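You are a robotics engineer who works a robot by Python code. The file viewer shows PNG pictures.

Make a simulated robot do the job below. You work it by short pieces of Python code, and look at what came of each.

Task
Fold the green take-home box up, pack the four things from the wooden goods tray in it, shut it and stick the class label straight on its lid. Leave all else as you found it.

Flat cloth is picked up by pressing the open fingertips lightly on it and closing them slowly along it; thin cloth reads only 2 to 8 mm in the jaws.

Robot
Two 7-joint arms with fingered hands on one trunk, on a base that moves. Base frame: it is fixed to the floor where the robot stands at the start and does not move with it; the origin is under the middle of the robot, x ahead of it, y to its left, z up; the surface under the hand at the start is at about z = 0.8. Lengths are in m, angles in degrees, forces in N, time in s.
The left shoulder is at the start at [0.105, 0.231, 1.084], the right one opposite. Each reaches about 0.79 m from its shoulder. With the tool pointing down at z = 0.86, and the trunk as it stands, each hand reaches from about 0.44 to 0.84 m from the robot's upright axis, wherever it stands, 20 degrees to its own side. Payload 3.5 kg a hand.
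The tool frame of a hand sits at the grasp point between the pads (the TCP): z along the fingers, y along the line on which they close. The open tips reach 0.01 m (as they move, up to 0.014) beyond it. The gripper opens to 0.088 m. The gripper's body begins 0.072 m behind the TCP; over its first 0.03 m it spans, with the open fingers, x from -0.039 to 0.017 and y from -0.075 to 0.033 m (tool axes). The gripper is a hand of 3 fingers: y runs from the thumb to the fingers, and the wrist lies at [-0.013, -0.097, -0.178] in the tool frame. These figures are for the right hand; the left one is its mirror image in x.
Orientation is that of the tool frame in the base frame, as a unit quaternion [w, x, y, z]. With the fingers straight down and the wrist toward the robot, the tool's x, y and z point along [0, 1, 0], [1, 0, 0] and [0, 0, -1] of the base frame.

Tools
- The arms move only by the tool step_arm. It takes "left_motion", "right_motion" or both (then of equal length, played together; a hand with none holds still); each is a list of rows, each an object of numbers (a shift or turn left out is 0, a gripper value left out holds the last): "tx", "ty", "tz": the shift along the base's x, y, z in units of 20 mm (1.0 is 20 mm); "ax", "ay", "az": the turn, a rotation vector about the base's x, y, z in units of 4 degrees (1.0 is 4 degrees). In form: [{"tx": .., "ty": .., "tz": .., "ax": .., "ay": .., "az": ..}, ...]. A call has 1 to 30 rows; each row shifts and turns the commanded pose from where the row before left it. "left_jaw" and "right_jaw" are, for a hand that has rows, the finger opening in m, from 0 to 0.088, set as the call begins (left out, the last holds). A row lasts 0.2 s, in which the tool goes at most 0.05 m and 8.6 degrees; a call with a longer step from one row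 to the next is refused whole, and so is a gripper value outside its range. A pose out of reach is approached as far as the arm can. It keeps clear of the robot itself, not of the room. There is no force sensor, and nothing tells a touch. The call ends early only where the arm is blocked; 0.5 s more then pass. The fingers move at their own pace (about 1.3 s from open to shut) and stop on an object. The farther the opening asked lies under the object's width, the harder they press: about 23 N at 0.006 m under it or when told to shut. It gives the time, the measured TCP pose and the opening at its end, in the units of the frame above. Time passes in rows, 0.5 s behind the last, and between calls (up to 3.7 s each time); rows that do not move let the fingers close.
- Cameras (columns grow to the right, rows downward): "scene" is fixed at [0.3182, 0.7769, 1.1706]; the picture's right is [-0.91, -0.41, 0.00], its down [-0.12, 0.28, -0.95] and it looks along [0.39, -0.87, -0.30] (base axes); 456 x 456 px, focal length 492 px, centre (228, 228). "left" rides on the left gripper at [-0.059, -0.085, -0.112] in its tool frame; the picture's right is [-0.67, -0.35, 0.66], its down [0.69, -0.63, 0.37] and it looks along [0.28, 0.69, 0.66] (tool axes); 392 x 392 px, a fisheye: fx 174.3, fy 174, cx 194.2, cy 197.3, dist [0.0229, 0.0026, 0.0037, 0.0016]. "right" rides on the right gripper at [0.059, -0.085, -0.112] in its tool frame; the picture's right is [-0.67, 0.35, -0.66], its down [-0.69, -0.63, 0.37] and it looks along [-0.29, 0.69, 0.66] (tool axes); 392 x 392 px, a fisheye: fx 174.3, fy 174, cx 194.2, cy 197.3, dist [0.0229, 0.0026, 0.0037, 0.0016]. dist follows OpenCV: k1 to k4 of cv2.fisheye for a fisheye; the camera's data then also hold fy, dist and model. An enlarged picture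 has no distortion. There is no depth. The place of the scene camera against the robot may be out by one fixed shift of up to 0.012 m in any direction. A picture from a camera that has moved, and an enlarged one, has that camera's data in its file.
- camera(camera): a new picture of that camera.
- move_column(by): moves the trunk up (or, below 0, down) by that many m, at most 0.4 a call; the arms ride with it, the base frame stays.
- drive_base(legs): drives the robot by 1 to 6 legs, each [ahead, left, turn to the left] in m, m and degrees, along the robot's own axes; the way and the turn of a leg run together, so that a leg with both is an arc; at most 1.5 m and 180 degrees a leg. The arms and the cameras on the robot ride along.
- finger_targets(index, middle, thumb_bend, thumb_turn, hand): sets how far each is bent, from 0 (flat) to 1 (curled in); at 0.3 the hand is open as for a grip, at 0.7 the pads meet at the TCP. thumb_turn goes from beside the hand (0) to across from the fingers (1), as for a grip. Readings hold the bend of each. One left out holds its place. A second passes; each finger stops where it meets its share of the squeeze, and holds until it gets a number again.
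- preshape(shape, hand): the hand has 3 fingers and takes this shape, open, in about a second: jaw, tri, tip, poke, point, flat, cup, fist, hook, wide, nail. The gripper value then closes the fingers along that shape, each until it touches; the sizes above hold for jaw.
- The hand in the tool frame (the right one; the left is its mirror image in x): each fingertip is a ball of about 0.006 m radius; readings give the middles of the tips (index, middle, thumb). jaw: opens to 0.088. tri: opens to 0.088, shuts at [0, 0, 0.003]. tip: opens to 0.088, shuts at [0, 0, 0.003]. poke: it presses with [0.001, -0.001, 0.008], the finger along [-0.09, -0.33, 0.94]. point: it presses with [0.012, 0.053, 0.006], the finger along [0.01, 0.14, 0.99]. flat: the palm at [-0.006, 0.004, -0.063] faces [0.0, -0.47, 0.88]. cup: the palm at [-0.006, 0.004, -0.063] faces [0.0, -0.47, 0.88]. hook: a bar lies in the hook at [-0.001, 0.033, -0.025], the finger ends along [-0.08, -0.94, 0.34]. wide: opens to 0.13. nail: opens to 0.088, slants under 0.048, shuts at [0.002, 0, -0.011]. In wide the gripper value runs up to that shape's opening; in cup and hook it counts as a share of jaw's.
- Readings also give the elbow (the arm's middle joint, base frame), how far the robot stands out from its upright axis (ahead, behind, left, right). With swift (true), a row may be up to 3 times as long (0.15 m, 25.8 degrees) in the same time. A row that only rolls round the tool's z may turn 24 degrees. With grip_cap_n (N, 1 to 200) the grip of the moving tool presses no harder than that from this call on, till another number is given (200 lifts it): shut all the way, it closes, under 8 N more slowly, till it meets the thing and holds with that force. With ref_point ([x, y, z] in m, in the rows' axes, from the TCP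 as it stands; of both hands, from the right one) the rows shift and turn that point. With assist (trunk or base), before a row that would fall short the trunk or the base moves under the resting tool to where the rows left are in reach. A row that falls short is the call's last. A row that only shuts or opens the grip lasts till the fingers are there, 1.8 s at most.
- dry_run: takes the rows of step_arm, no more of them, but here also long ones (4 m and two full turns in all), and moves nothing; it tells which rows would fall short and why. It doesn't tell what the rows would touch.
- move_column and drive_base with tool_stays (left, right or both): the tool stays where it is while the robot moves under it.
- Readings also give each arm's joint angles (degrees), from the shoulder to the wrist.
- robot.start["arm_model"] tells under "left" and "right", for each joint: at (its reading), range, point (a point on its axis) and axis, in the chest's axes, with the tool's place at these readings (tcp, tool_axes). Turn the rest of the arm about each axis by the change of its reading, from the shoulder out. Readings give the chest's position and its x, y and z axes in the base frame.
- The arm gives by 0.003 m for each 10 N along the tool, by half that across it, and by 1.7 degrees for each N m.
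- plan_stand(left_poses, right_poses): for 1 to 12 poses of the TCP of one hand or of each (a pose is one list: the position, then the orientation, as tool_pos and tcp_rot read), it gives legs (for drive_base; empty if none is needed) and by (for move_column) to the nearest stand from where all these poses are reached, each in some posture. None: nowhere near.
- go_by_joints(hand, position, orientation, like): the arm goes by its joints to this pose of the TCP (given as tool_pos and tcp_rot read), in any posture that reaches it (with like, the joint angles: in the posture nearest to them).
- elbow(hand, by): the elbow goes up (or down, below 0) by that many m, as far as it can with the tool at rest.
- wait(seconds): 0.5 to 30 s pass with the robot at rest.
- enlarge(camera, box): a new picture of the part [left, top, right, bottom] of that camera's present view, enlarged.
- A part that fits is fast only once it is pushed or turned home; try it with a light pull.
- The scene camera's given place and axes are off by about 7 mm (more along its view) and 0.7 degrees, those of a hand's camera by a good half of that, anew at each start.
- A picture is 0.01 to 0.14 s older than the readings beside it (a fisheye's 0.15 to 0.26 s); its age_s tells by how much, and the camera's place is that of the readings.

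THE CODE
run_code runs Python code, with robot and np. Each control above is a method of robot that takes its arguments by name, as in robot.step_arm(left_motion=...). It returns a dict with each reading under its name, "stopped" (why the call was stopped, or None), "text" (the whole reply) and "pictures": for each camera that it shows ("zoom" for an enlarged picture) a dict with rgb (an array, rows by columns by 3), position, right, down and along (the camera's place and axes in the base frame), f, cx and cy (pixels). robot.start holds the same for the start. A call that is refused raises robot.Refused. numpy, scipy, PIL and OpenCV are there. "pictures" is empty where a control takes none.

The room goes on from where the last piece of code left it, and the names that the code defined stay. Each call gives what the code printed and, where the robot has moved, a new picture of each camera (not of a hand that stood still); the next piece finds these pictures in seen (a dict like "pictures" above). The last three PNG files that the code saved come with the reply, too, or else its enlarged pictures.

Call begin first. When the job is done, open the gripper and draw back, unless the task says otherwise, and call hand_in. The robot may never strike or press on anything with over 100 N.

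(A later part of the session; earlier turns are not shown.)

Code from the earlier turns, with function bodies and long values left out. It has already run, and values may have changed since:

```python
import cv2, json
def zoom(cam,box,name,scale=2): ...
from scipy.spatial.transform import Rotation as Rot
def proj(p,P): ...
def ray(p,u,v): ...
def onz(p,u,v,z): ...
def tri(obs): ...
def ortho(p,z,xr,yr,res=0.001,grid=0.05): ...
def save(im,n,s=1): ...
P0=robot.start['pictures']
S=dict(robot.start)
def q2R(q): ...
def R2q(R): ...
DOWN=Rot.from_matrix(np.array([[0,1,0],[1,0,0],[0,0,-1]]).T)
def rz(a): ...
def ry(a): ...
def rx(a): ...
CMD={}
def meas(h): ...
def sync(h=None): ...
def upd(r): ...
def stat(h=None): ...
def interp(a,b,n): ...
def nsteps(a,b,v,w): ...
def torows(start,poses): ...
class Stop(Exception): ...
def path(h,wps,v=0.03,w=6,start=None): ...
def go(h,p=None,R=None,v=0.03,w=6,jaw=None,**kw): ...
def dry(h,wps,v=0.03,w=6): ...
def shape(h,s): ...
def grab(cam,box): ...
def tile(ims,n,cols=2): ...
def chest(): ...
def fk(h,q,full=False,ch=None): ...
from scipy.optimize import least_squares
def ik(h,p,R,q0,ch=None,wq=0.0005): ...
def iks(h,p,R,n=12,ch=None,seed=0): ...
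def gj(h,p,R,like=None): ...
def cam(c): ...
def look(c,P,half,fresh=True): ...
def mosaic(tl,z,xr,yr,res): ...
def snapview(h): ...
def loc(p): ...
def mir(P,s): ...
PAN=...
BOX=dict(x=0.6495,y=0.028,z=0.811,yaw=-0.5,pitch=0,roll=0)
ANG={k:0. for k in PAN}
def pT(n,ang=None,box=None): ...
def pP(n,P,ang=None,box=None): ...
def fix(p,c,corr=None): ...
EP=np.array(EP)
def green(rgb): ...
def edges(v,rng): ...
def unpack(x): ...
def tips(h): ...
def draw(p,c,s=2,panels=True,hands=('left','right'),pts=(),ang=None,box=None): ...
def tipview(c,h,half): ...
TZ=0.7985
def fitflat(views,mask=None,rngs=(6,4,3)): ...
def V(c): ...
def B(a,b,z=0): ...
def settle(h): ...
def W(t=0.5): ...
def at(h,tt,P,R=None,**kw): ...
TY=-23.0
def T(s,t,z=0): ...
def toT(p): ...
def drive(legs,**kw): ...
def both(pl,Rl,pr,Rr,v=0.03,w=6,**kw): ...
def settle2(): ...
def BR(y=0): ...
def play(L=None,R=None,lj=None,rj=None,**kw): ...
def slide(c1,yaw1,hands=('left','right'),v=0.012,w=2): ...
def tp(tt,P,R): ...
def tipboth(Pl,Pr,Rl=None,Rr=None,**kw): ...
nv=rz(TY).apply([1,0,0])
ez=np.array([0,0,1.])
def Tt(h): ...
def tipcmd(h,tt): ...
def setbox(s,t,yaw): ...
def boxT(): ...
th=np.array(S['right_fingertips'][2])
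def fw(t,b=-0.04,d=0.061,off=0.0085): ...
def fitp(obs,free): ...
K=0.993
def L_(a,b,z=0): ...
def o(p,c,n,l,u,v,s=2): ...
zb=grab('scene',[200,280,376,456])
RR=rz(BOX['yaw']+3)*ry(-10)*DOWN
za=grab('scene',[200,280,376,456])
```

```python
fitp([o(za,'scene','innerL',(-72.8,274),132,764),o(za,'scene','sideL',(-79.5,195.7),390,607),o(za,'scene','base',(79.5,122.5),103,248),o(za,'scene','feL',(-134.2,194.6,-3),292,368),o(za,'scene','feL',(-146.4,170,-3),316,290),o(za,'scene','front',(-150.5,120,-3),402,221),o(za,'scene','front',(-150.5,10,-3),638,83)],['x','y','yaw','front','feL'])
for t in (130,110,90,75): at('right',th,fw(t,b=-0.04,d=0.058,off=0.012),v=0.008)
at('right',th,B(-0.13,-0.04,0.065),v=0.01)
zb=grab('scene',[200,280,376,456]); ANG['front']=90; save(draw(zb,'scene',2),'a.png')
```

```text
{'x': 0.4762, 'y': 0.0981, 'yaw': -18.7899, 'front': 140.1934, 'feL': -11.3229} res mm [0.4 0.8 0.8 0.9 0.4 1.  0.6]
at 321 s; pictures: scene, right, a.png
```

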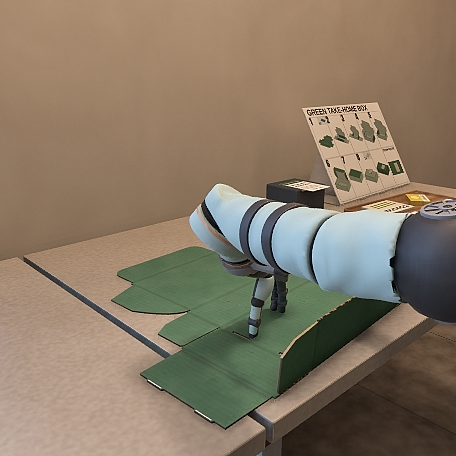

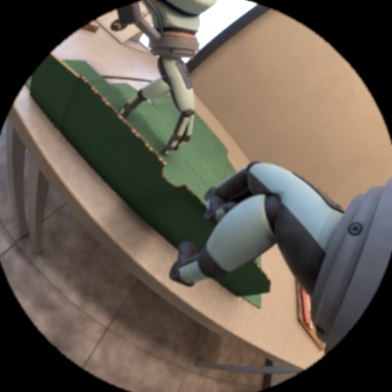

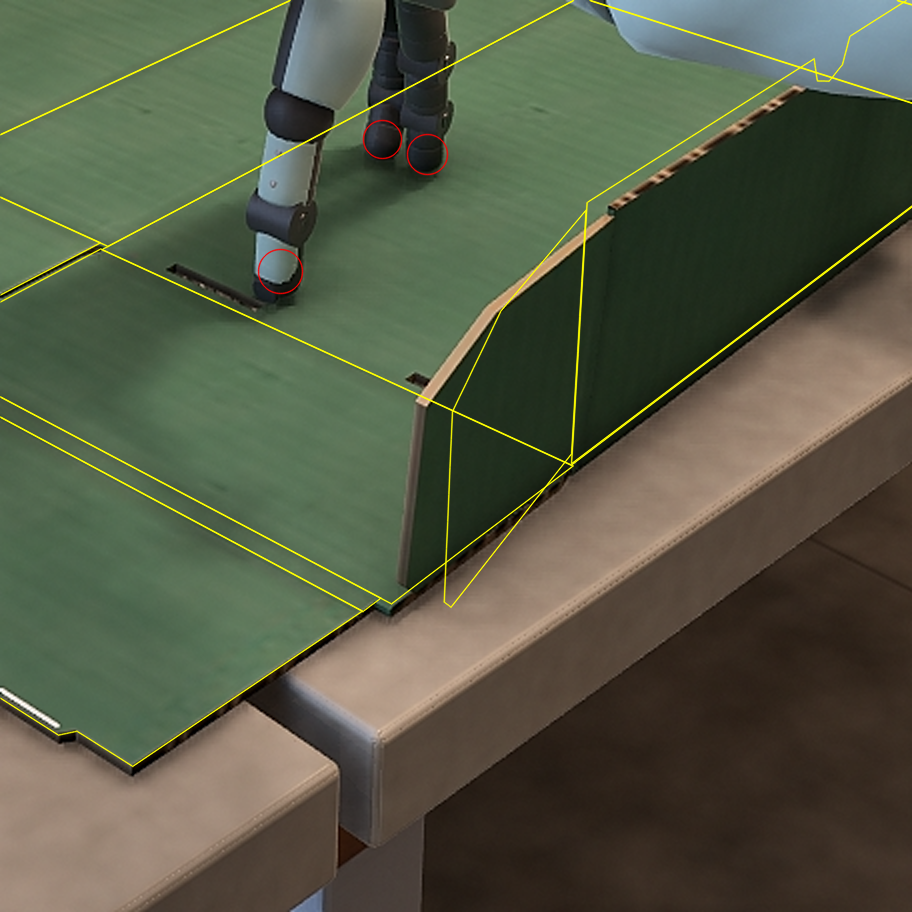

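```python
ANG['feL']=0
fitp([o(zb,'scene','feL',(-134.2,194.6,-3),427,404),o(zb,'scene','feL',(-146.4,170,-3),498,309),o(zb,'scene','front',(-150.5,120,-3),615,209),o(zb,'scene','front',(-150.5,10,-3),803,89)],['front','feL'])
both(CMD['left'][0]+0.10*ez,None,CMD['right'][0]+0.06*ez-0.02*nv,None,v=0.015); sync()
shape('right','jaw')
# hand geometry from the first side views of the left hand
pz=dict(fix(P0['scene'],'scene')); s_=456/140; pz['f']*=s_; pz['cx']=(228-170)*s_; pz['cy']=(228-90)*s_
def ony(p,u,v,y): d=ray(p,u,v); o_=p['position']; return o_+d*(y-o_[1])/d[1]
def tl(u,v,x): return np.round(DOWN.inv().apply(ony(pz,u,v,0.2+x)-[0.5505,0.2005,1.0014])*1000).tolist()
for nm,pts in dict(jaw_mid=[(162,195,.012),(100,274,.02),(100,335,.018),(115,365,.01)],jaw_idx=[(153,278,0),(137,330,0)],thumb=[(305,180,0),(325,263,0),(343,338,.008),(355,382,0)],flange=[(335,85,.013),(290,35,.013),(400,128,.013)],
    point_mid=[(160,195,.012),(171,305,.018),(233,302,.018),(245,265,.008)],point_idx=[(136,268,-.003),(125,315,-.004),(125,343,-.012)],flat_mid=[(168,195,.012),(88,263,.018),(62,311,.016),(57,338,.009)]).items(): print(nm,[tl(*p) for p in pts])
P,RRm,pts,axs=fk('right',S['right_joint angles'],True); print([np.round(RRm.T@(p-P),3).tolist() for p in pts[3:]],np.round(RRm.T@axs[6],2))
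```

```text
{'front': 89.2537, 'feL': -4.6016} res mm [0.9 1.3 3.3 9.4]
right jaw [0.34, 0.37, 0.38, 0.99] [[0.0051, 0.0457, 0.0027], [-0.0093, 0.0423, 0.0038], [0.0001, -0.0482, 0.0016]] 0.0751
jaw_mid [[12.0, 27.0, -64.0], [19.0, 50.0, -33.0], [17.0, 51.0, -8.0], [10.0, 49.0, 6.0]]
jaw_idx [[-0.0, 36.0, -29.0], [-0.0, 44.0, -7.0]]
thumb [[-0.0, -27.0, -72.0], [-0.0, -36.0, -41.0], [8.0, -46.0, -14.0], [-0.0, -49.0, 5.0]]
flange [[12.0, -42.0, -108.0], [12.0, -24.0, -125.0], [12.0, -67.0, -94.0]]
point_mid [[12.0, 28.0, -64.0], [17.0, 20.0, -23.0], [17.0, -5.0, -27.0], [8.0, -6.0, -39.0]]
point_idx [[-4.0, 45.0, -32.0], [-4.0, 51.0, -12.0], [-12.0, 55.0, 2.0]]
flat_mid [[12.0, 24.0, -65.0], [17.0, 56.0, -37.0], [16.0, 69.0, -16.0], [8.0, 76.0, -3.0]]
[[-0.295, -0.136, -0.212], [-0.206, -0.104, -0.199], [-0.013, -0.097, -0.178], [-0.013, -0.064, -0.134]] [-0.   0.6  0.8]
at 324 s; pictures: scene, right, left
```

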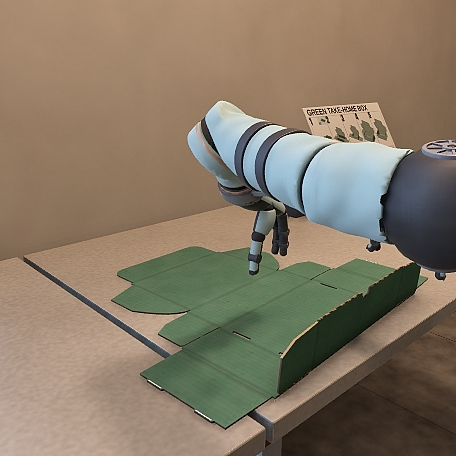

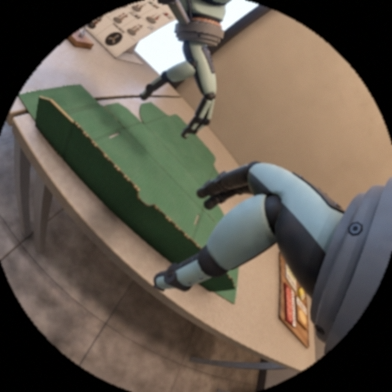

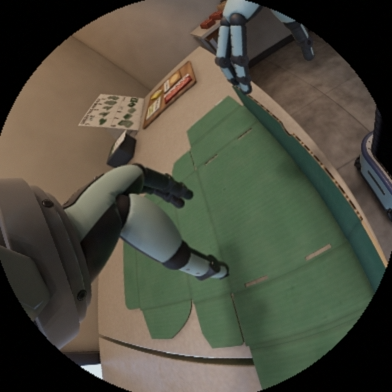

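```python
def handcaps(h,p,R,ft=None):
    ft=np.array(ft if ft is not None else S[h+'_fingertips']); m=1 if h=='left' else -1; C=[]
    def A(v): return np.array([v[0]*m,v[1],v[2]])/1000
    def knee(a,t,l1,l2,sg):
        d=t-a; D=np.linalg.norm(d); u=d/D; n=np.cross(u,[1,0,0]); n/=np.linalg.norm(n)
        D=min(D,l1+l2-1e-4); xx=(l1*l1-l2*l2+D*D)/(2*D); return a+u*xx+sg*n*np.sqrt(max(l1*l1-xx*xx,0))
    for nm,mc,t in (('idx',A((-5,26,-66)),ft[0]),('mid',A((12,27,-64)),ft[1])):
        D=np.linalg.norm(t-mc); k=knee(mc,t,0.039,0.036 if D>0.05 else 0.031,1)
        C+=[(nm+'1',mc,k,0.0075),(nm+'2',k,t,0.0068)]
        if D<0.05: d=knee(k,t,0.025,0.012,1); C+=[(nm+'3',k,d,0.0075)]
    cm=A((0,-27,-72)); k=knee(cm,ft[2],0.033,0.043,-1); C+=[('th1',cm,k,0.011),('th2',k,ft[2],0.0075)]
    C+=[('palm',A((4,22,-68)),A((8,-35,-98)),0.017),('flange',A((13,-50,-115)),A((13,-64,-134)),0.036),('wrist',A((13,-64,-134)),A((13,-97,-178)),0.042),('cam',A((-59,-85,-112)),A((-45,-92,-125)),0.018)]
    return [(n,p+R.apply(a),p+R.apply(b),r) for n,a,b,r in C]
def armcaps(h,p,R,q0=None):
    q,e=ik(h,p,R,np.array(q0 if q0 is not None else S[h+'_joint angles'],float)); pts=fk(h,q,True)[2]
    return [('fore',pts[5],pts[4],0.045),('fore2',pts[4],pts[3],0.055),('upper',pts[3],pts[1],0.06)],q,e
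def panelpts(n,ang=None,box=None,st=5):
    poly=np.array(PAN[n][3],np.float32); lo,hi=poly.min(0),poly.max(0)
    G=[(a,b) for a in np.arange(lo[0],hi[0],st) for b in np.arange(lo[1],hi[1],st) if cv2.pointPolygonTest(poly,(float(a),float(b)),False)>0]
    for a,b in zip(poly,np.roll(poly,1,0)): G+=list(np.linspace(a,b,int(np.linalg.norm(b-a)/3)+2))
    return np.c_[np.array(G),np.full(len(G),-1.5)]
PG={n:panelpts(n) for n in PAN}
def segd(P,a,b):
    d=b-a; t=np.clip((P-a)@d/(d@d+1e-12),0,1); return np.linalg.norm(P-a-t[:,None]*d,axis=1)
def clear(h,p,R,ft=None,ang=None,box=None,other=None,arm=True,lim=0.012,show=True):
    C=handcaps(h,np.array(p),R,ft); e=0
    if arm: c,q,e=armcaps(h,np.array(p),R); C+=c
    W_={n:pP(n,PG[n],ang,box) for n in PAN}; out=[]
    for nm,a,b,r in C:
        for n in PAN:
            d=segd(W_[n],a,b).min()-r-0.0015
            if d<lim: out.append((round(d*1000),nm,n))
        P=np.linspace(a,b,8); st=P@nv
        d=np.min(np.hypot(np.maximum(0.279-st,0),np.maximum(P[:,2]-TZ,0)))-r
        if d<lim: out.append((round(d*1000),nm,'table'))
        for nm2,a2,b2,r2 in (other or []):
            d=segd(P,a2,b2).min()-r-r2
            if d<lim: out.append((round(d*1000),nm,'other-'+nm2))
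    out.sort()
    if show: print(h,'ik %.2f'%e,(np.round(q).astype(int).tolist() if arm else ''),out[:9])
    return C
ANG['feL']=0; ANG['front']=85
vs=V('scene'); za=grab('scene',[230,230,440,440])
save(cv2.resize(za['rgb'],None,fx=2,fy=2,interpolation=cv2.INTER_CUBIC),'a.png')
save(draw(za,'scene',2),'b.png')
```

```text
at 324 s; pictures: a.png, b.png
```

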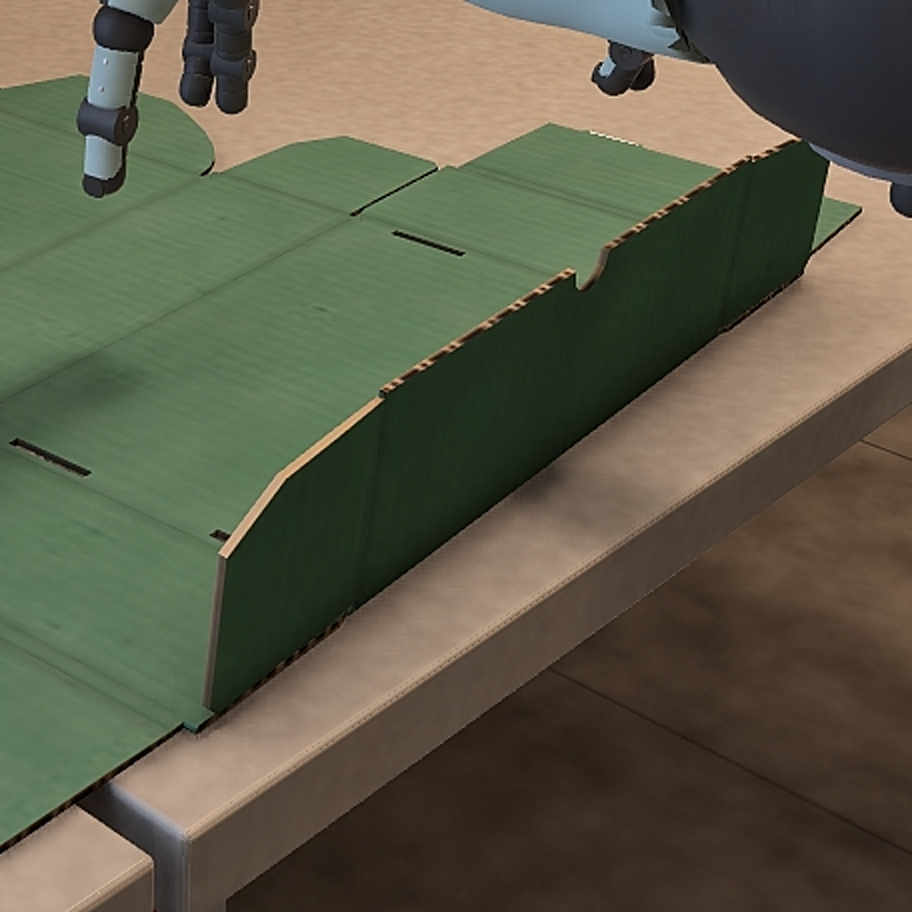

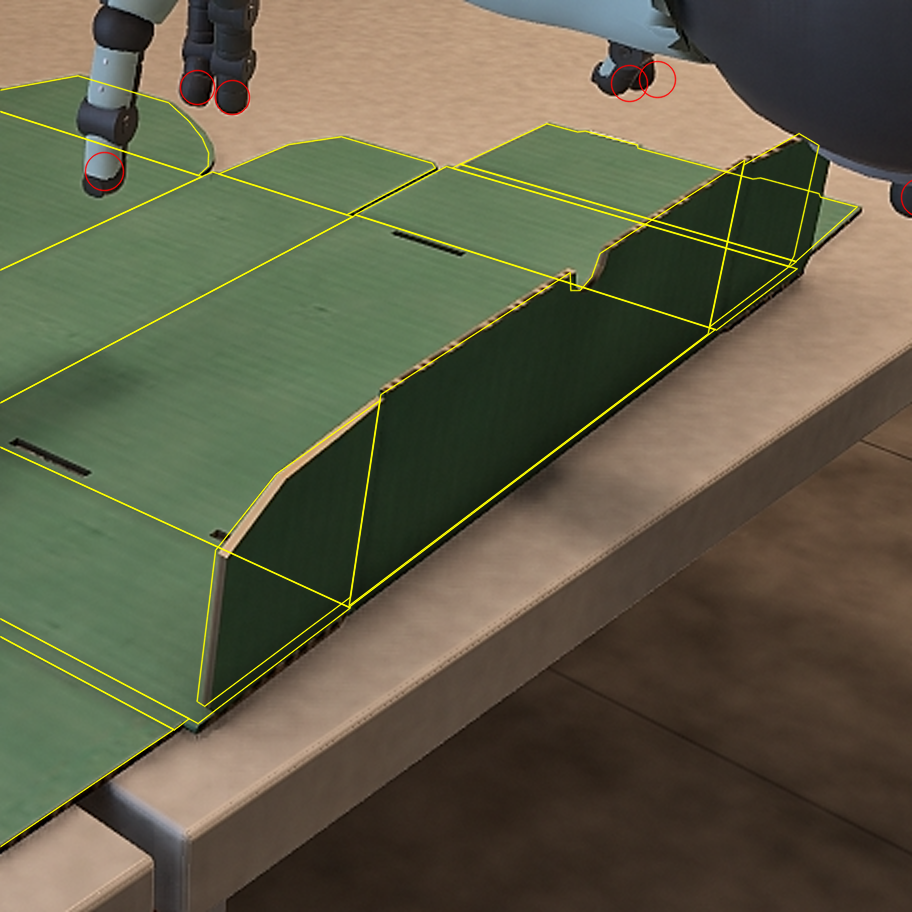

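```python
def FWp(b,h): return pP('front',(-(78.4+h*1000),b*1000,-1.5))
Rg=BR(0)
for h,b in (('left',0.1),('right',-0.1)): dry(h,[(FWp(b,0.045)+0.06*ez,Rg),(FWp(b,0.045),Rg)])
both(FWp(0.1,0.045)+0.075*ez,Rg,FWp(-0.1,0.045)+0.075*ez,Rg,lj=0.05,rj=0.05); settle2()
both(FWp(0.1,0.045),Rg,FWp(-0.1,0.045),Rg,v=0.015)
play(L=[CMD['left']]*6,R=[CMD['right']]*6,lj=0.0,rj=0.0,grip_cap_n=12); stat(); print(S['left_fingertips'],S['right_fingertips'])
```

```text
every row is in reach
left fingertips at the last pose, as now bent (base frame): [[0.469, 0.201, 0.842], [0.475, 0.214, 0.843], [0.388, 0.233, 0.844]]
every row is in reach
right fingertips at the last pose, as now bent (base frame): [[0.414, 0.019, 0.844], [0.408, 0.006, 0.842], [0.318, 0.046, 0.844]]
left pos [0.4296 0.2176 0.844 ] err mm [-0.9 -1.7 -0.8] rot err [0.3 0.1 0.2] open 0.0001 jaw q [101.1, 66.7, -93.8, 110.4, 74.5, -72.7, 105.5]
right pos [0.3646 0.0306 0.8465] err mm [-1.5  0.7  1.7] rot err [ 0.4  0.  -0. ] open 0.0 jaw q [95.6, 37.3, -77.2, 92.7, 76.5, -87.5, 103.7]
[[-0.0091, 0.0037, 0.0042], [0.0074, 0.0042, 0.0019], [-0.0018, -0.0071, 0.0018]] [[0.0014, 0.0024, 0.0037], [-0.0101, 0.0021, 0.0025], [-0.0009, -0.0082, 0.002]]
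at 333 s; pictures: scene, right, left
```

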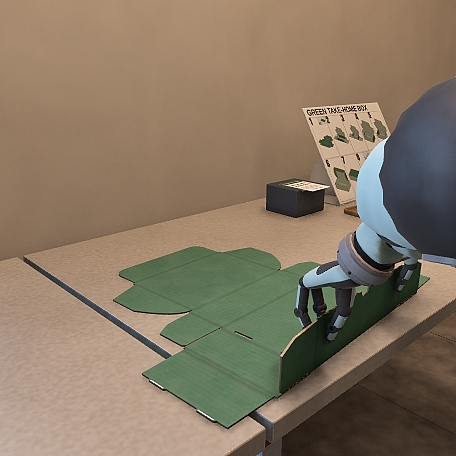

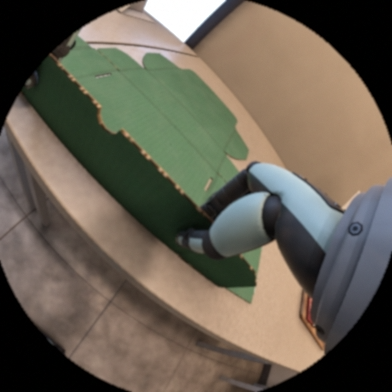

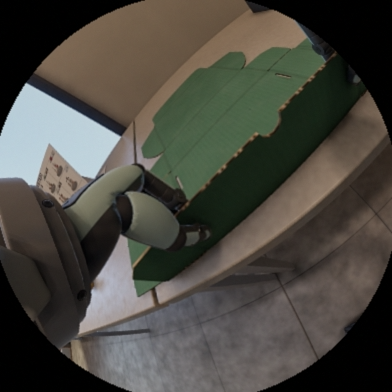

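```python
slide(T(0.40,0.15),TY,v=0.012)
stat()
m2=(EP[:,0]>-80)
fitflat([V('left'),V('right'),V('scene')],m2,rngs=(8,6,4,3)); print(boxT())
save(draw(grab('scene',[150,190,400,440]),'scene',2),'a.png')
```

```text
left pos [0.39   0.1049 0.8453] err mm [-0.1 -1.1  0.5] rot err [0.4 0.3 0.6] open 0.0001 jaw q [104.1, 47.7, -91.7, 100.9, 78.4, -79.2, 111.1]
right pos [ 0.311  -0.079   0.8459] err mm [-0.9 -0.9  1.1] rot err [ 0.3  0.  -0. ] open 0.0 jaw q [90.3, 56.8, -76.5, 105.6, 75.3, -83.0, 101.0]
box {'x': 0.4239, 'y': -0.018, 'z': 0.8015, 'yaw': -23.8172, 'pitch': 0.0, 'roll': 0.0} 303 0.38
(array([0.3972, 0.149 ]), np.float64(-23.82))
at 337 s; pictures: scene, right, left, a.png
```

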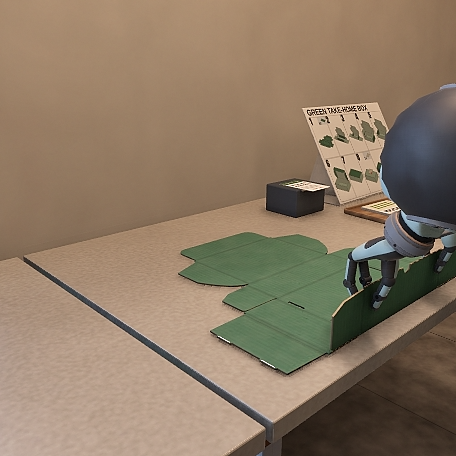

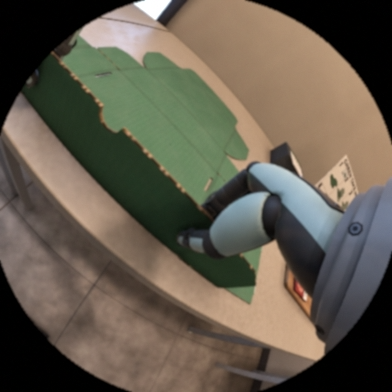

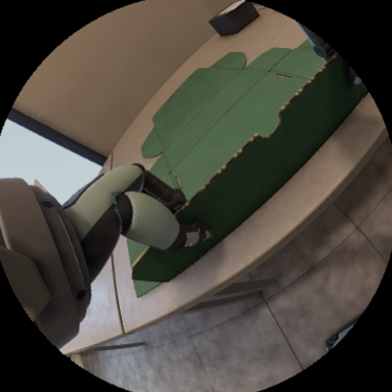

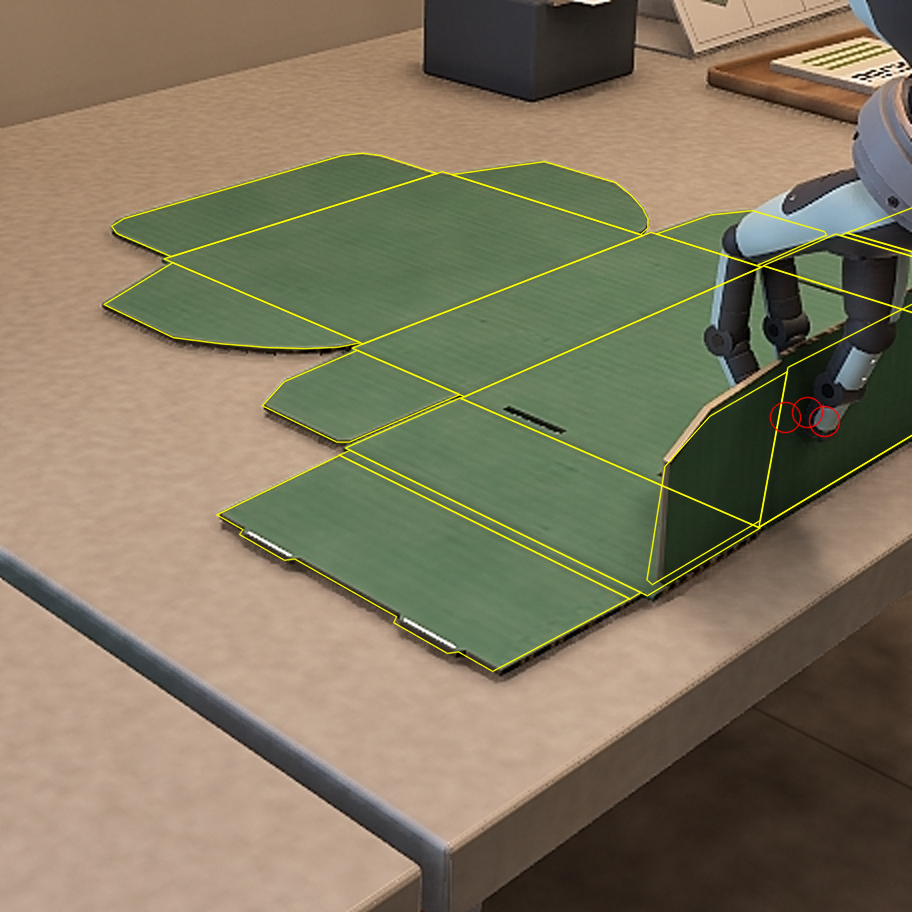

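```python
def Bv(a,b,z): return rz(BOX['yaw']).apply([a,b,z])
def unit(v): v=np.array(v,float); return v/np.linalg.norm(v)
def orient(ft_,pt_,fw_,pw_):
    def fr(f,p): f=unit(f); p=unit(np.array(p)-f*(f@np.array(p))); return np.array([f,p,np.cross(f,p)]).T
    return Rot.from_matrix(fr(fw_,pw_)@fr(ft_,pt_).T)
FT=(0,0.74,0.67); PT=(0,-0.67,0.74)
flatR=np.array([[0.0093,0.0788,-0.0179],[-0.0087,0.0827,-0.0104],[0.0367,0.0462,-0.0392]])
tipF=flatR[:2].mean(0)
def bw(t,b,r,off=0.008):
    t=np.radians(t); return B(0.0784+r*np.cos(t)+off*np.sin(t),b,0.0015+r*np.sin(t)-off*np.cos(t))
cp,cR=chest(); ch0=(cp.copy(),cR.copy())
for adv in (0.0,0.12):
    S['chest position']=(ch0[0]+adv*nv).tolist(); print('advance',adv)
    q=None
    for t,inc,back,roll in [(30,20,10,60),(60,15,15,80),(90,15,20,100),(120,20,15,130),(148,25,0,160)]:
        f=Bv(-np.sin(np.radians(back)),np.cos(np.radians(back)),-np.tan(np.radians(inc))); pn=Bv(-np.sin(np.radians(roll)),0,np.cos(np.radians(roll)))
        R=orient(FT,PT,f,pn); p=tp(tipF,bw(t,-0.085,0.058),R)
        print(t,iks('right',p,R,8)[:3]); clear('right',p,R,flatR,dict(ANG,back=t))
S['chest position']=ch0[0].tolist()
```

```text
advance 0.0
30 []
right ik 12.47 [83, 29, -19, 11, 142, -106, 54] [(-8, 'idx1', 'dustR'), (-8, 'mid1', 'beR'), (-4, 'idx2', 'back'), (-4, 'palm', 'beR'), (-3, 'idx2', 'lid'), (-2, 'mid1', 'back'), (-1, 'idx2', 'dustR'), (-1, 'mid2', 'back'), (-1, 'mid2', 'beR')]
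60 []
right ik 13.23 [83, 30, -12, 11, 140, -116, 39] [(-4, 'th2', 'dustR'), (-4, 'th2', 'lid'), (-1, 'idx2', 'back'), (0, 'idx2', 'lid'), (1, 'mid2', 'back'), (4, 'palm', 'beR'), (7, 'mid1', 'back'), (7, 'mid1', 'beR'), (7, 'mid2', 'beR')]
90 []
right ik 12.88 [85, 31, -26, 11, 151, -122, 19] [(-1, 'mid2', 'back'), (1, 'idx2', 'back'), (2, 'idx2', 'lid'), (3, 'th2', 'dustR'), (4, 'th2', 'lid')]
120 []
right ik 8.92 [87, 32, -50, 11, 162, -115, -18] [(-1, 'mid2', 'back'), (1, 'idx2', 'back'), (2, 'idx2', 'lid'), (5, 'th2', 'dustR'), (8, 'th2', 'lid')]
148 []
right ik 3.12 [86, 31, -57, 11, 161, -101, -49] [(-1, 'mid2', 'back'), (1, 'idx2', 'back'), (2, 'idx2', 'lid'), (3, 'th2', 'dustR'), (5, 'th2', 'lid')]
advance 0.12
30 []
right ik 4.31 [80, 29, -18, 11, 155, -131, 64] [(-8, 'idx1', 'dustR'), (-8, 'mid1', 'beR'), (-4, 'idx2', 'back'), (-4, 'palm', 'beR'), (-3, 'idx2', 'lid'), (-2, 'mid1', 'back'), (-1, 'idx2', 'dustR'), (-1, 'mid2', 'back'), (-1, 'mid2', 'beR')]
60 []
right ik 4.90 [80, 28, -3, 11, 151, -146, 55] [(-4, 'th2', 'dustR'), (-4, 'th2', 'lid'), (-1, 'idx2', 'back'), (0, 'idx2', 'lid'), (1, 'mid2', 'back'), (4, 'palm', 'beR'), (7, 'mid1', 'back'), (7, 'mid1', 'beR'), (7, 'mid2', 'beR')]
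90 []
right ik 4.33 [82, 28, -8, 11, 159, -156, 42] [(-1, 'mid2', 'back'), (1, 'idx2', 'back'), (2, 'idx2', 'lid'), (3, 'th2', 'dustR'), (4, 'th2', 'lid')]
120 []
right ik 0.51 [82, 29, -29, 11, 162, -143, 1] [(-1, 'mid2', 'back'), (1, 'idx2', 'back'), (2, 'idx2', 'lid'), (5, 'th2', 'dustR'), (8, 'th2', 'lid')]
148 [(65, [64.0, 53.0, -46.0, 67.0, -81.0, 88.0, 96.0], [0.06, -0.28, 0.96]), (47, [55.0, 38.0, -15.0, 67.0, -117.0, 109.0, 93.0], [0.07, -0.24, 0.9]), (17, [104.0, 55.0, -127.0, 67.0, -147.0, -71.0, -76.0], [0.12, -0.27, 1.11])]
right ik 0.00 [64, 53, -45, 67, 150, -88, -32] [(-1, 'mid2', 'back'), (1, 'idx2', 'back'), (2, 'idx2', 'lid'), (3, 'th2', 'dustR'), (5, 'th2', 'lid')]
at 337 s; pictures: none, as the robot has not moved
```

```python
play(L=[CMD['left']]*4,R=[CMD['right']]*4,lj=0.04,rj=0.04,grip_cap_n=200)
both(CMD['left'][0]+0.08*ez,None,CMD['right'][0]+0.08*ez,None,v=0.02)
both(T(0.27,0.30,0.2),BR(-20),T(0.27,-0.1,0.2),BR(40))
drive([[0.16,-0.04,0]])
r=upd(robot.move_column(by=-0.08)); sync(); print(r['text'])
shape('right','flat')
for a in [(0.15,0.15,0.75,0.0),(0.15,0.15,0.3,0.0),(0.15,0.15,0.0,0.0)]:
    upd(robot.finger_targets(index=a[0],middle=a[1],thumb_bend=a[2],thumb_turn=a[3],hand='right')); W(1); print(a,S['right_fingertips'],S['right_bend'])
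```

```text
None [-0.0491, 0.1721, -23.7]
time: 346.4
left_tool_pos: [0.4968, 0.0679, 0.918]
left_tcp_rot: [-0.001, 0.918, 0.396, 0.001]
left_opening: 0.0398
left_shape: jaw
left_bend: [0.52, 0.52, 0.52, 1.0]
left_fingertips: [[-0.0058, 0.0255, 0.0033], [0.0088, 0.0261, 0.0027], [-0.0004, -0.0275, 0.0023]]
left_joint angles: [114.9, 74.6, -66.9, 122.2, 105.7, -89.0, 84.6]
left_elbow: [0.4464, 0.4301, 1.0643]
right_tool_pos: [0.3405, -0.2981, 0.9228]
right_tcp_rot: [0.0, 0.604, 0.797, 0.0]
right_opening: 0.0394
right_shape: jaw
right_bend: [0.52, 0.52, 0.52, 1.0]
right_fingertips: [[0.0054, 0.0266, 0.0032], [-0.0094, 0.0258, 0.0031], [-0.0004, -0.0261, 0.0027]]
right_joint angles: [79.2, 95.8, -34.9, 112.3, 126.7, -79.0, 25.4]
right_elbow: [-0.0235, -0.3956, 1.0266]
trunk travel left (down, up): [-0.073, 0.381]
robot x, y, heading: [-0.0492, 0.1722, -23.7]
stands out: [0.601, 0.264, 0.495, 0.58]
chest position: [0.0284, 0.1399, 0.9742]
chest axes: [[0.8492, -0.3696, -0.3771], [0.3993, 0.9168, 0.0005], [0.3456, -0.151, 0.9262]]
right flat [0.04, 0.02, 0.33, 0.12] [[0.0097, 0.0776, -0.0184], [-0.0092, 0.0869, -0.0136], [0.0386, 0.0453, -0.0387]] 0.0806
(0.15, 0.15, 0.75, 0.0) [[0.0071, 0.0653, -0.0071], [-0.009, 0.0706, -0.002], [0.0715, 0.0141, -0.0424]] [0.16, 0.15, 0.82, 0.25]
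(0.15, 0.15, 0.3, 0.0) [[0.0071, 0.0653, -0.0071], [-0.009, 0.0706, -0.002], [0.0909, -0.0237, -0.0679]] [0.16, 0.15, 0.34, 0.03]
(0.15, 0.15, 0.0, 0.0) [[0.0071, 0.0653, -0.0071], [-0.009, 0.0706, -0.002], [0.0898, -0.0384, -0.0748]] [0.16, 0.15, 0.02, 0.0]
at 354 s; pictures: scene, right, left
```

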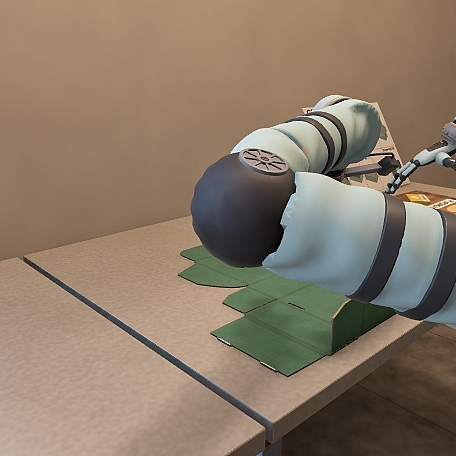

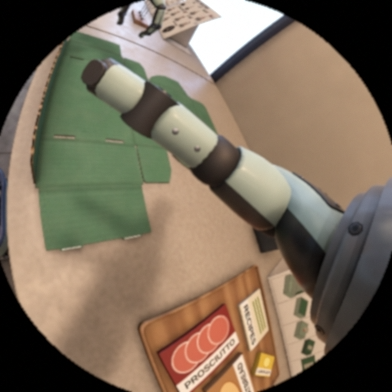

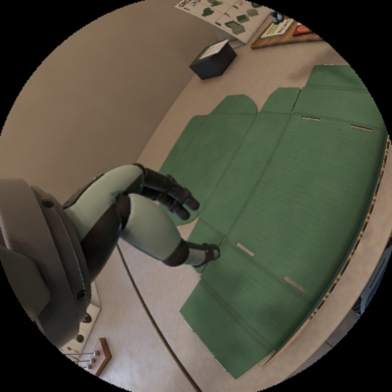

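```python
shape('right','flat'); W(0.5); upd(robot.finger_targets(index=0.15,middle=0.15,hand='right')); W(0.5); print(S['right_fingertips'])
padR=np.array(S['right_fingertips']); tipF=padR[:2].mean(0)
def pushpose(t,r=0.056,b=-0.08,off=0.008):
    inc=np.interp(t,[30,60,90,120,148],[18,15,15,20,28]); back=np.interp(t,[30,60,90,120,148],[0,8,10,5,-5]); roll=np.interp(t,[30,60,90,120,148],[45,70,95,125,155])
    f=Bv(-np.sin(np.radians(back)),np.cos(np.radians(back)),-np.tan(np.radians(inc))); pn=Bv(-np.sin(np.radians(roll)),0,np.cos(np.radians(roll)))
    R=orient(FT,PT,f,pn); return tp(tipF,bw(t,b,r,off),R),R
def PL(p,R): return [float(v) for v in p]+R2q(R)
jawL=np.array([[-0.0057,0.0426,0.0037],[0.0102,0.0441,0.0028],[-0.0003,-0.0438,0.002]])
Lposes=[(FWp(0.07,0.045),BR(-10)),(B(-0.11,0.07,0.035),rz(BOX['yaw']-10)*ry(-20)*DOWN),(B(0.0,0.0,0.01),BR(-60)),(B(-0.12,-0.03,0.03),rz(BOX['yaw']-60)*ry(-25)*DOWN)]
Rposes=[pushpose(t) for t in (30,60,90,120,148)]
r=robot.plan_stand(left_poses=[PL(*x) for x in Lposes],right_poses=[PL(*x) for x in Rposes]); print(r['text'])
for x in Lposes: print('L',iks('left',x[0],x[1],8)[:2])
for t,x in zip((30,60,90,120,148),Rposes): print(t,iks('right',x[0],x[1],8)[:3]); clear('right',x[0],x[1],padR,dict(ANG,back=t))
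```

```text
right flat [0.0, 0.0, 0.34, 0.11] [[0.0103, 0.0813, -0.0209], [-0.0089, 0.089, -0.0156], [0.0397, 0.0452, -0.0397]] 0.0
[[0.0079, 0.0672, -0.0077], [-0.0093, 0.0716, -0.0024], [0.0342, 0.0474, -0.0403]]
legs: [[0.0, -0.075, 0.0], [0.0, 0.0, 30.0]]
by: 0.0
L []
L []
L [(20, [139.0, 56.0, -116.0, 118.0, -102.0, 28.0, -152.0], [0.44, 0.33, 1.13]), (2, [70.0, 30.0, -26.0, 117.0, -162.0, 117.0, 151.0], [0.43, 0.3, 0.81])]
L []
30 [(24, [67.0, 42.0, -18.0, 70.0, -85.0, 98.0, -148.0], [0.14, -0.32, 0.82]), (24, [65.0, 35.0, -7.0, 70.0, -100.0, 107.0, -148.0], [0.15, -0.29, 0.8]), (22, [70.0, 48.0, -31.0, 70.0, -70.0, 91.0, -150.0], [0.14, -0.34, 0.85])]
right ik 0.00 [70, 48, -30, 70, 163, -91, 84] [(-16, 'palm', 'beR'), (-8, 'th2', 'dustR'), (-7, 'fore2', 'table'), (-7, 'th2', 'lid'), (-6, 'upper', 'table'), (-3, 'mid1', 'beR'), (-2, 'idx2', 'back'), (1, 'idx1', 'beR'), (1, 'idx2', 'lid')]
60 [(31, [110.0, 57.0, -111.0, 63.0, -133.0, -98.0, 28.0], [0.18, -0.33, 1.01]), (1, [124.0, 47.0, -146.0, 62.0, 9.0, 110.0, 129.0], [0.21, -0.29, 1.05]), (1, [85.0, 55.0, -58.0, 63.0, -51.0, 99.0, 171.0], [0.16, -0.35, 0.91])]
right ik 0.00 [71, 37, -14, 62, 163, -120, 80] [(-27, 'upper', 'table'), (-22, 'fore2', 'table'), (-8, 'fore', 'table'), (-7, 'th2', 'dustR'), (-1, 'idx2', 'back'), (1, 'mid2', 'back'), (1, 'th1', 'dustR'), (2, 'idx2', 'lid'), (2, 'th2', 'lid')]
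90 [(26, [114.0, 60.0, -113.0, 70.0, -138.0, -95.0, 4.0], [0.17, -0.34, 1.02]), (15, [73.0, 47.0, -28.0, 69.0, -83.0, 111.0, 157.0], [0.15, -0.33, 0.86]), (1, [128.0, 50.0, -146.0, 69.0, 5.0, 105.0, 107.0], [0.2, -0.3, 1.07])]
right ik 0.00 [70, 39, -14, 69, 163, -122, 61] [(-26, 'upper', 'table'), (-22, 'fore2', 'table'), (-2, 'fore', 'table'), (0, 'idx2', 'back'), (0, 'mid2', 'back'), (3, 'idx2', 'lid'), (8, 'th2', 'dustR'), (9, 'th1', 'dustR')]
120 [(27, [65.0, 47.0, -17.0, 86.0, -97.0, 108.0, 145.0], [0.12, -0.33, 0.83]), (13, [123.0, 68.0, -121.0, 87.0, -151.0, -74.0, -30.0], [0.14, -0.35, 1.07]), (1, [137.0, 58.0, -146.0, 86.0, 7.0, 80.0, 91.0], [0.17, -0.31, 1.11])]
right ik 0.00 [72, 59, -36, 86, 160, -92, 19] [(-1, 'mid2', 'back'), (0, 'idx2', 'back'), (3, 'idx2', 'lid')]
148 [(33, [60.0, 53.0, -17.0, 104.0, -105.0, 95.0, 139.0], [0.09, -0.35, 0.84]), (28, [128.0, 77.0, -119.0, 106.0, -22.0, 46.0, 109.0], [0.09, -0.36, 1.08]), (3, [-63.0, 141.0, 76.0, 95.0, -32.0, 53.0, 114.0], [0.07, -0.35, 1.05])]
right ik 0.00 [69, 68, -37, 105, 139, -75, 2] [(-1, 'mid2', 'back'), (0, 'idx2', 'back'), (3, 'idx2', 'lid')]
at 357 s; pictures: scene, right
```

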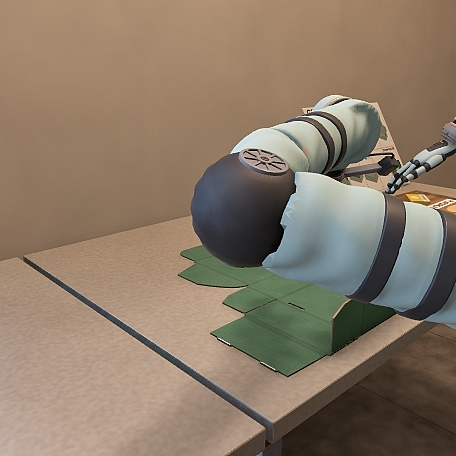

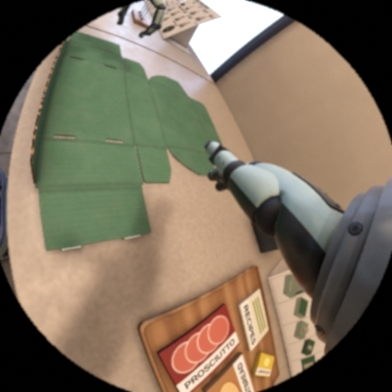

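```python
def col(by):
    r=upd(robot.move_column(by=by)); sync(); print(r['stopped'],S['trunk travel left (down, up)'],S['chest position'])
def robT():
    x_,y_,h_=S['robot x, y, heading']; return np.round(toT([x_,y_,0])[:2],3),round(h_-TY,1)
def stand(s,t,hd=0.0):
    x_,y_,h_=S['robot x, y, heading']; d=rz(-h_).apply(T(s,t)-[x_,y_,0]); dh=TY+hd-h_
    legs=[]
    if abs(dh)>1.0 and d[0]>0: 
        legs.append([0,0,float(dh)]); d=rz(-dh).apply(d); dh=0
    legs.append([float(d[0]),float(d[1]),0])
    if abs(dh)>1.0: legs.append([0,0,float(dh)])
    drive(legs); print('robot T',robT())
col(0.08)
stand(-0.26,0.17)
shape('right','jaw')
fitflat([V('left'),V('right'),V('scene')],m2,rngs=(8,6,4,3)); print(boxT())
both(FWp(0.035,0.045)+0.07*ez,BR(0),T(0.2,-0.15,0.25),BR(20),lj=0.05,rj=0.05); settle('left')
go('left',FWp(0.035,0.042),v=0.015)
play(L=[CMD['left']]*6,lj=0.0); stat('left'); print(S['left_fingertips'])
c0=np.array([BOX['x'],BOX['y'],0]); c1=T(0.36,0.22)*[1,1,0]
dry('left',[(c0+(c1-c0)*f+rz(-90*f).apply(CMD['left'][0]-c0),rz(-90*f)*CMD['left'][1]) for f in (0.33,0.66,1)])
```

```text
None [-0.153, 0.301] [-0.006, 0.1539, 1.0676]
None [-0.1724, 0.2603, -23.4]
robot T (array([-0.26 ,  0.172]), -0.4)
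right jaw [0.3, 0.29, 0.32, 0.91] [[0.0044, 0.05, 0.0022], [-0.0093, 0.0519, 0.0047], [0.0087, -0.0432, 0.0027]] 0.0824
box {'x': 0.4229, 'y': -0.0186, 'z': 0.8015, 'yaw': -23.1186, 'pitch': 0.0, 'roll': 0.0} 343 0.33
(array([0.3966, 0.1481]), np.float64(-23.12))
left pos [0.362  0.0454 0.8412] err mm [ 0.8 -0.4 -0.6] rot err [ 0.4  0.1 -0.1] open 0.0002 jaw q [97.8, 38.6, -82.1, 98.4, 78.0, -91.2, 115.5]
[[-0.0049, 0.002, 0.0026], [0.009, 0.003, 0.0029], [-0.0001, -0.0064, 0.0022]]
every row is in reach
left fingertips at the last pose, as now bent (base frame): [[0.477, 0.122, 0.837], [0.489, 0.116, 0.837], [0.485, 0.129, 0.838]]
at 369 s; pictures: scene, right, left
```

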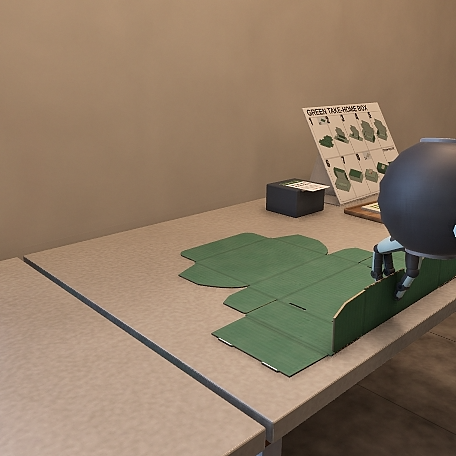

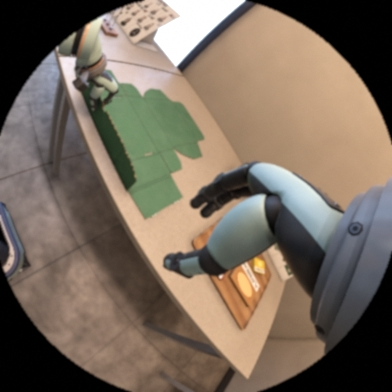

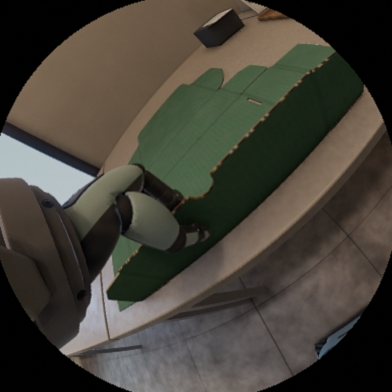

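```python
slide(T(0.39,0.20),TY-45,hands=('left',),v=0.01,w=2.5)
print(S['left_fingertips'])
tile([draw(V('right'),'right',1.75),draw(V('scene'),'scene',1.5)],'a.png')
```

```text
[[-0.0052, 0.0033, 0.0046], [0.0071, -0.0002, 0.0033], [-0.0023, -0.0074, 0.0017]]
at 373 s; pictures: scene, left, a.png
```

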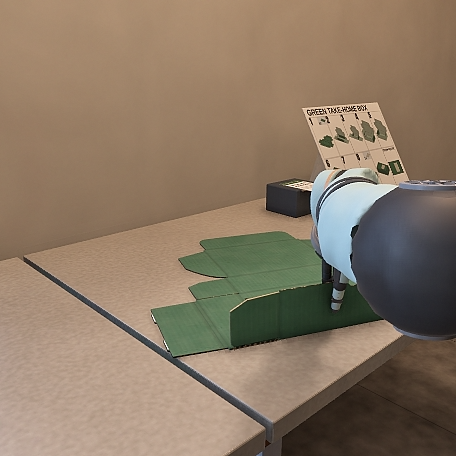

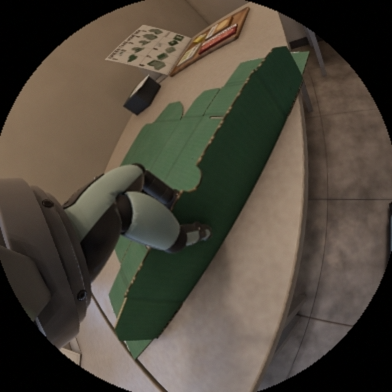

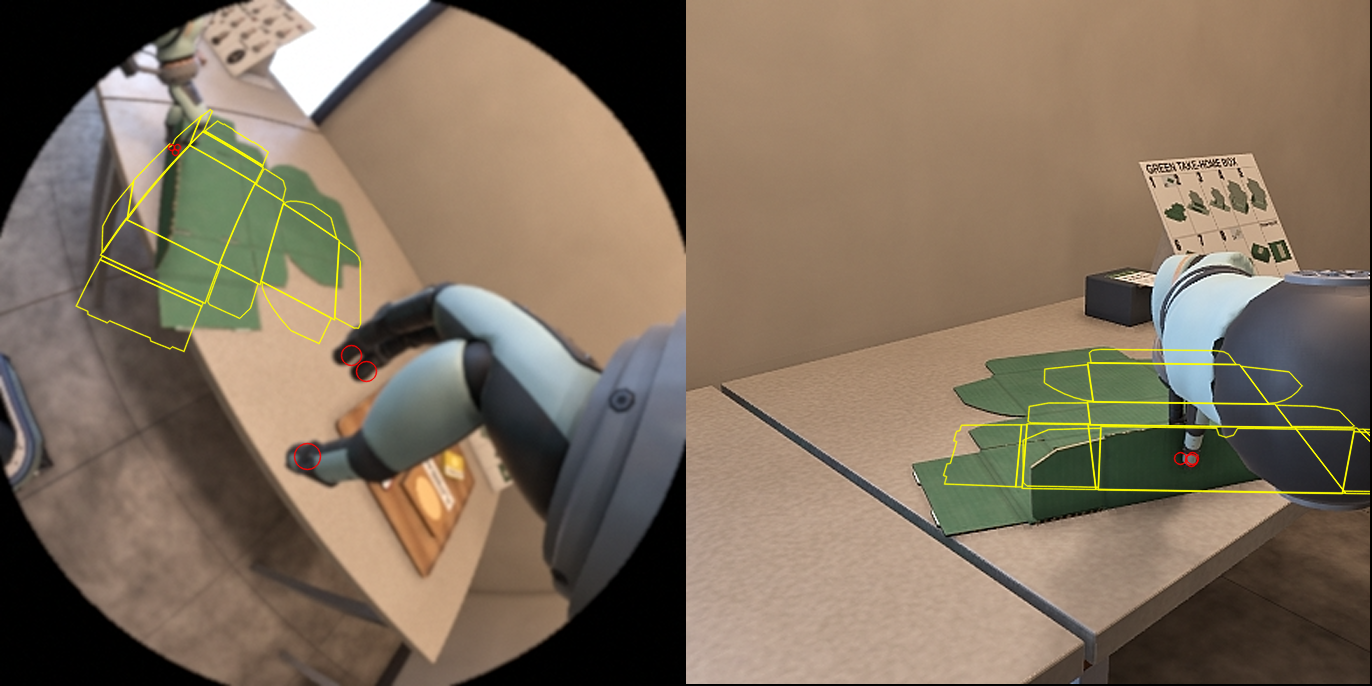

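```python
pz_=CMD['left'][0][2]-TZ
dry('left',[(T(0.40,0.303,pz_),rz(TY-105)*DOWN)])
go('left',T(0.40,0.303,pz_),rz(TY-100)*DOWN,v=0.008,w=2.5); stat('left')
setbox(0.365,0.22,TY-80)
tile([draw(V('right'),'right',1.75),draw(V('scene'),'scene',1.5)],'a.png')
```

```text
every row is in reach
left fingertips at the last pose, as now bent (base frame): [[0.481, 0.121, 0.836], [0.493, 0.117, 0.837], [0.49, 0.128, 0.838]]
left pos [0.49   0.1211 0.8386] err mm [ 3.4 -1.5 -3.2] rot err [-0.1 -0.3  0.4] open 0.0002 jaw q [91.1, 30.8, -56.5, 28.0, 143.0, -103.5, -54.8]
at 378 s; pictures: scene, left, a.png
```

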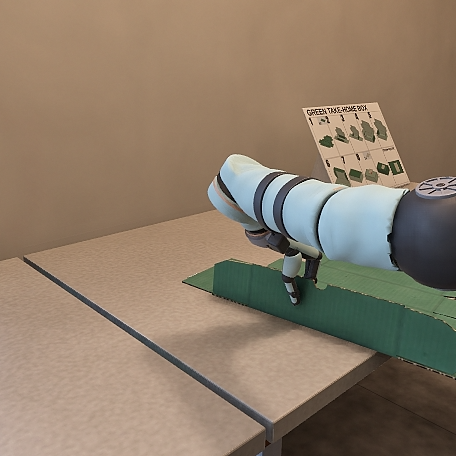

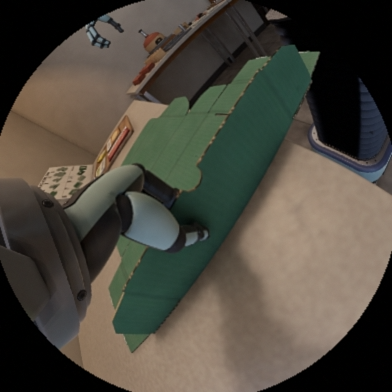

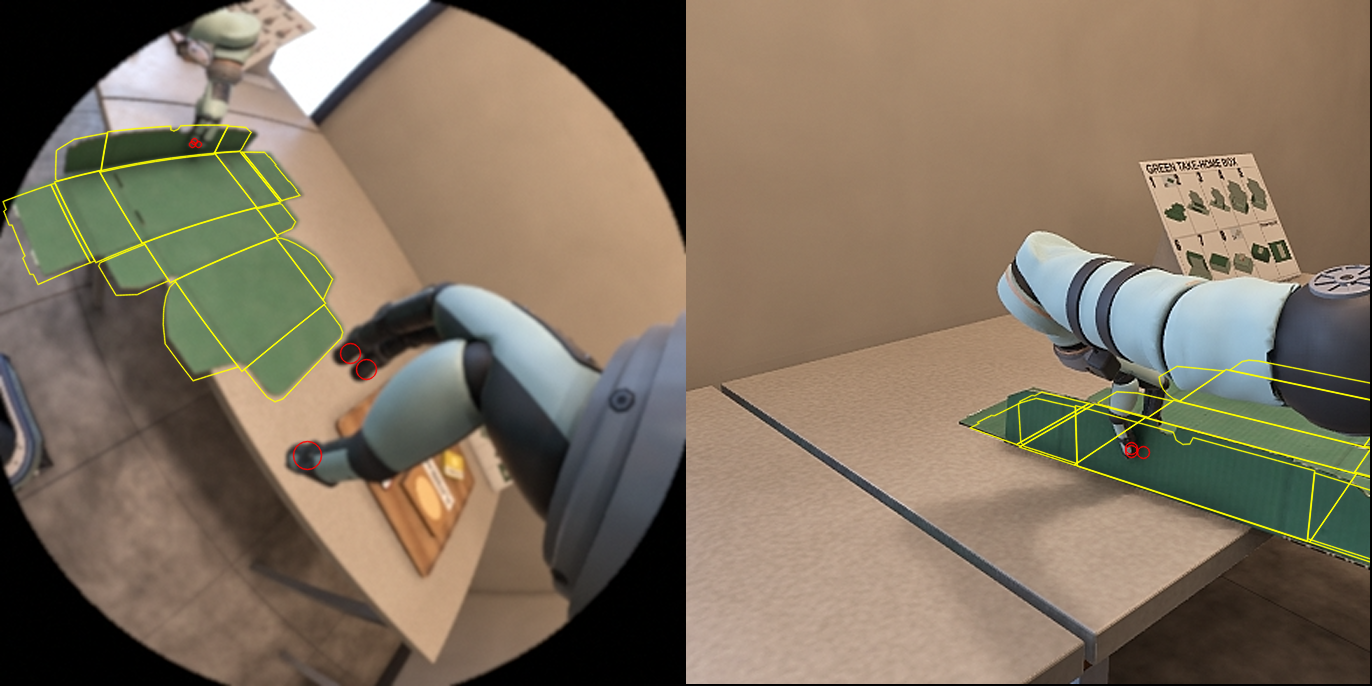

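```python
dry('left',[(T(0.372,0.305,pz_),rz(TY-104)*DOWN),(T(0.372,0.305,pz_),rz(TY-116)*DOWN)])
go('left',T(0.372,0.305,pz_),rz(TY-104)*DOWN,v=0.005,w=2.5)
go('left',None,rz(TY-114)*DOWN,w=2); stat('left')
go('left',None,rz(TY-105)*DOWN,w=2)
play(L=[CMD['left']]*5,lj=0.04); go('left',CMD['left'][0]+0.09*ez,rz(TY-70)*DOWN,v=0.015,w=4)
setbox(0.35,0.22,TY-88)
m3=(EP[:,0]>-80)&(EP[:,1]>-190)
vl,vr,vs=V('left'),V('right'),V('scene')
fitflat([vl,vr,vs],m3,rngs=(10,8,6,4,3)); print(boxT())
tile([draw(vr,'right',1.5),draw(vl,'left',1.5),draw(vs,'scene',1.3)],'a.png',3)
```

```text
every row is in reach
left fingertips at the last pose, as now bent (base frame): [[0.455, 0.136, 0.836], [0.467, 0.128, 0.837], [0.467, 0.138, 0.838]]
left pos [0.4631 0.134  0.8404] err mm [ 1.5 -1.4 -1.4] rot err [-0.2 -0.1 -0.3] open 0.0002 jaw q [89.1, 32.9, -55.4, 35.6, 147.2, -113.6, -56.7]
box {'x': 0.3904, 'y': 0.1014, 'z': 0.8015, 'yaw': -122.7118, 'pitch': 0.0, 'roll': 0.0} 33 0.64
(array([0.3197, 0.2459]), np.float64(-122.71))
at 388 s; pictures: scene, left, a.png
```

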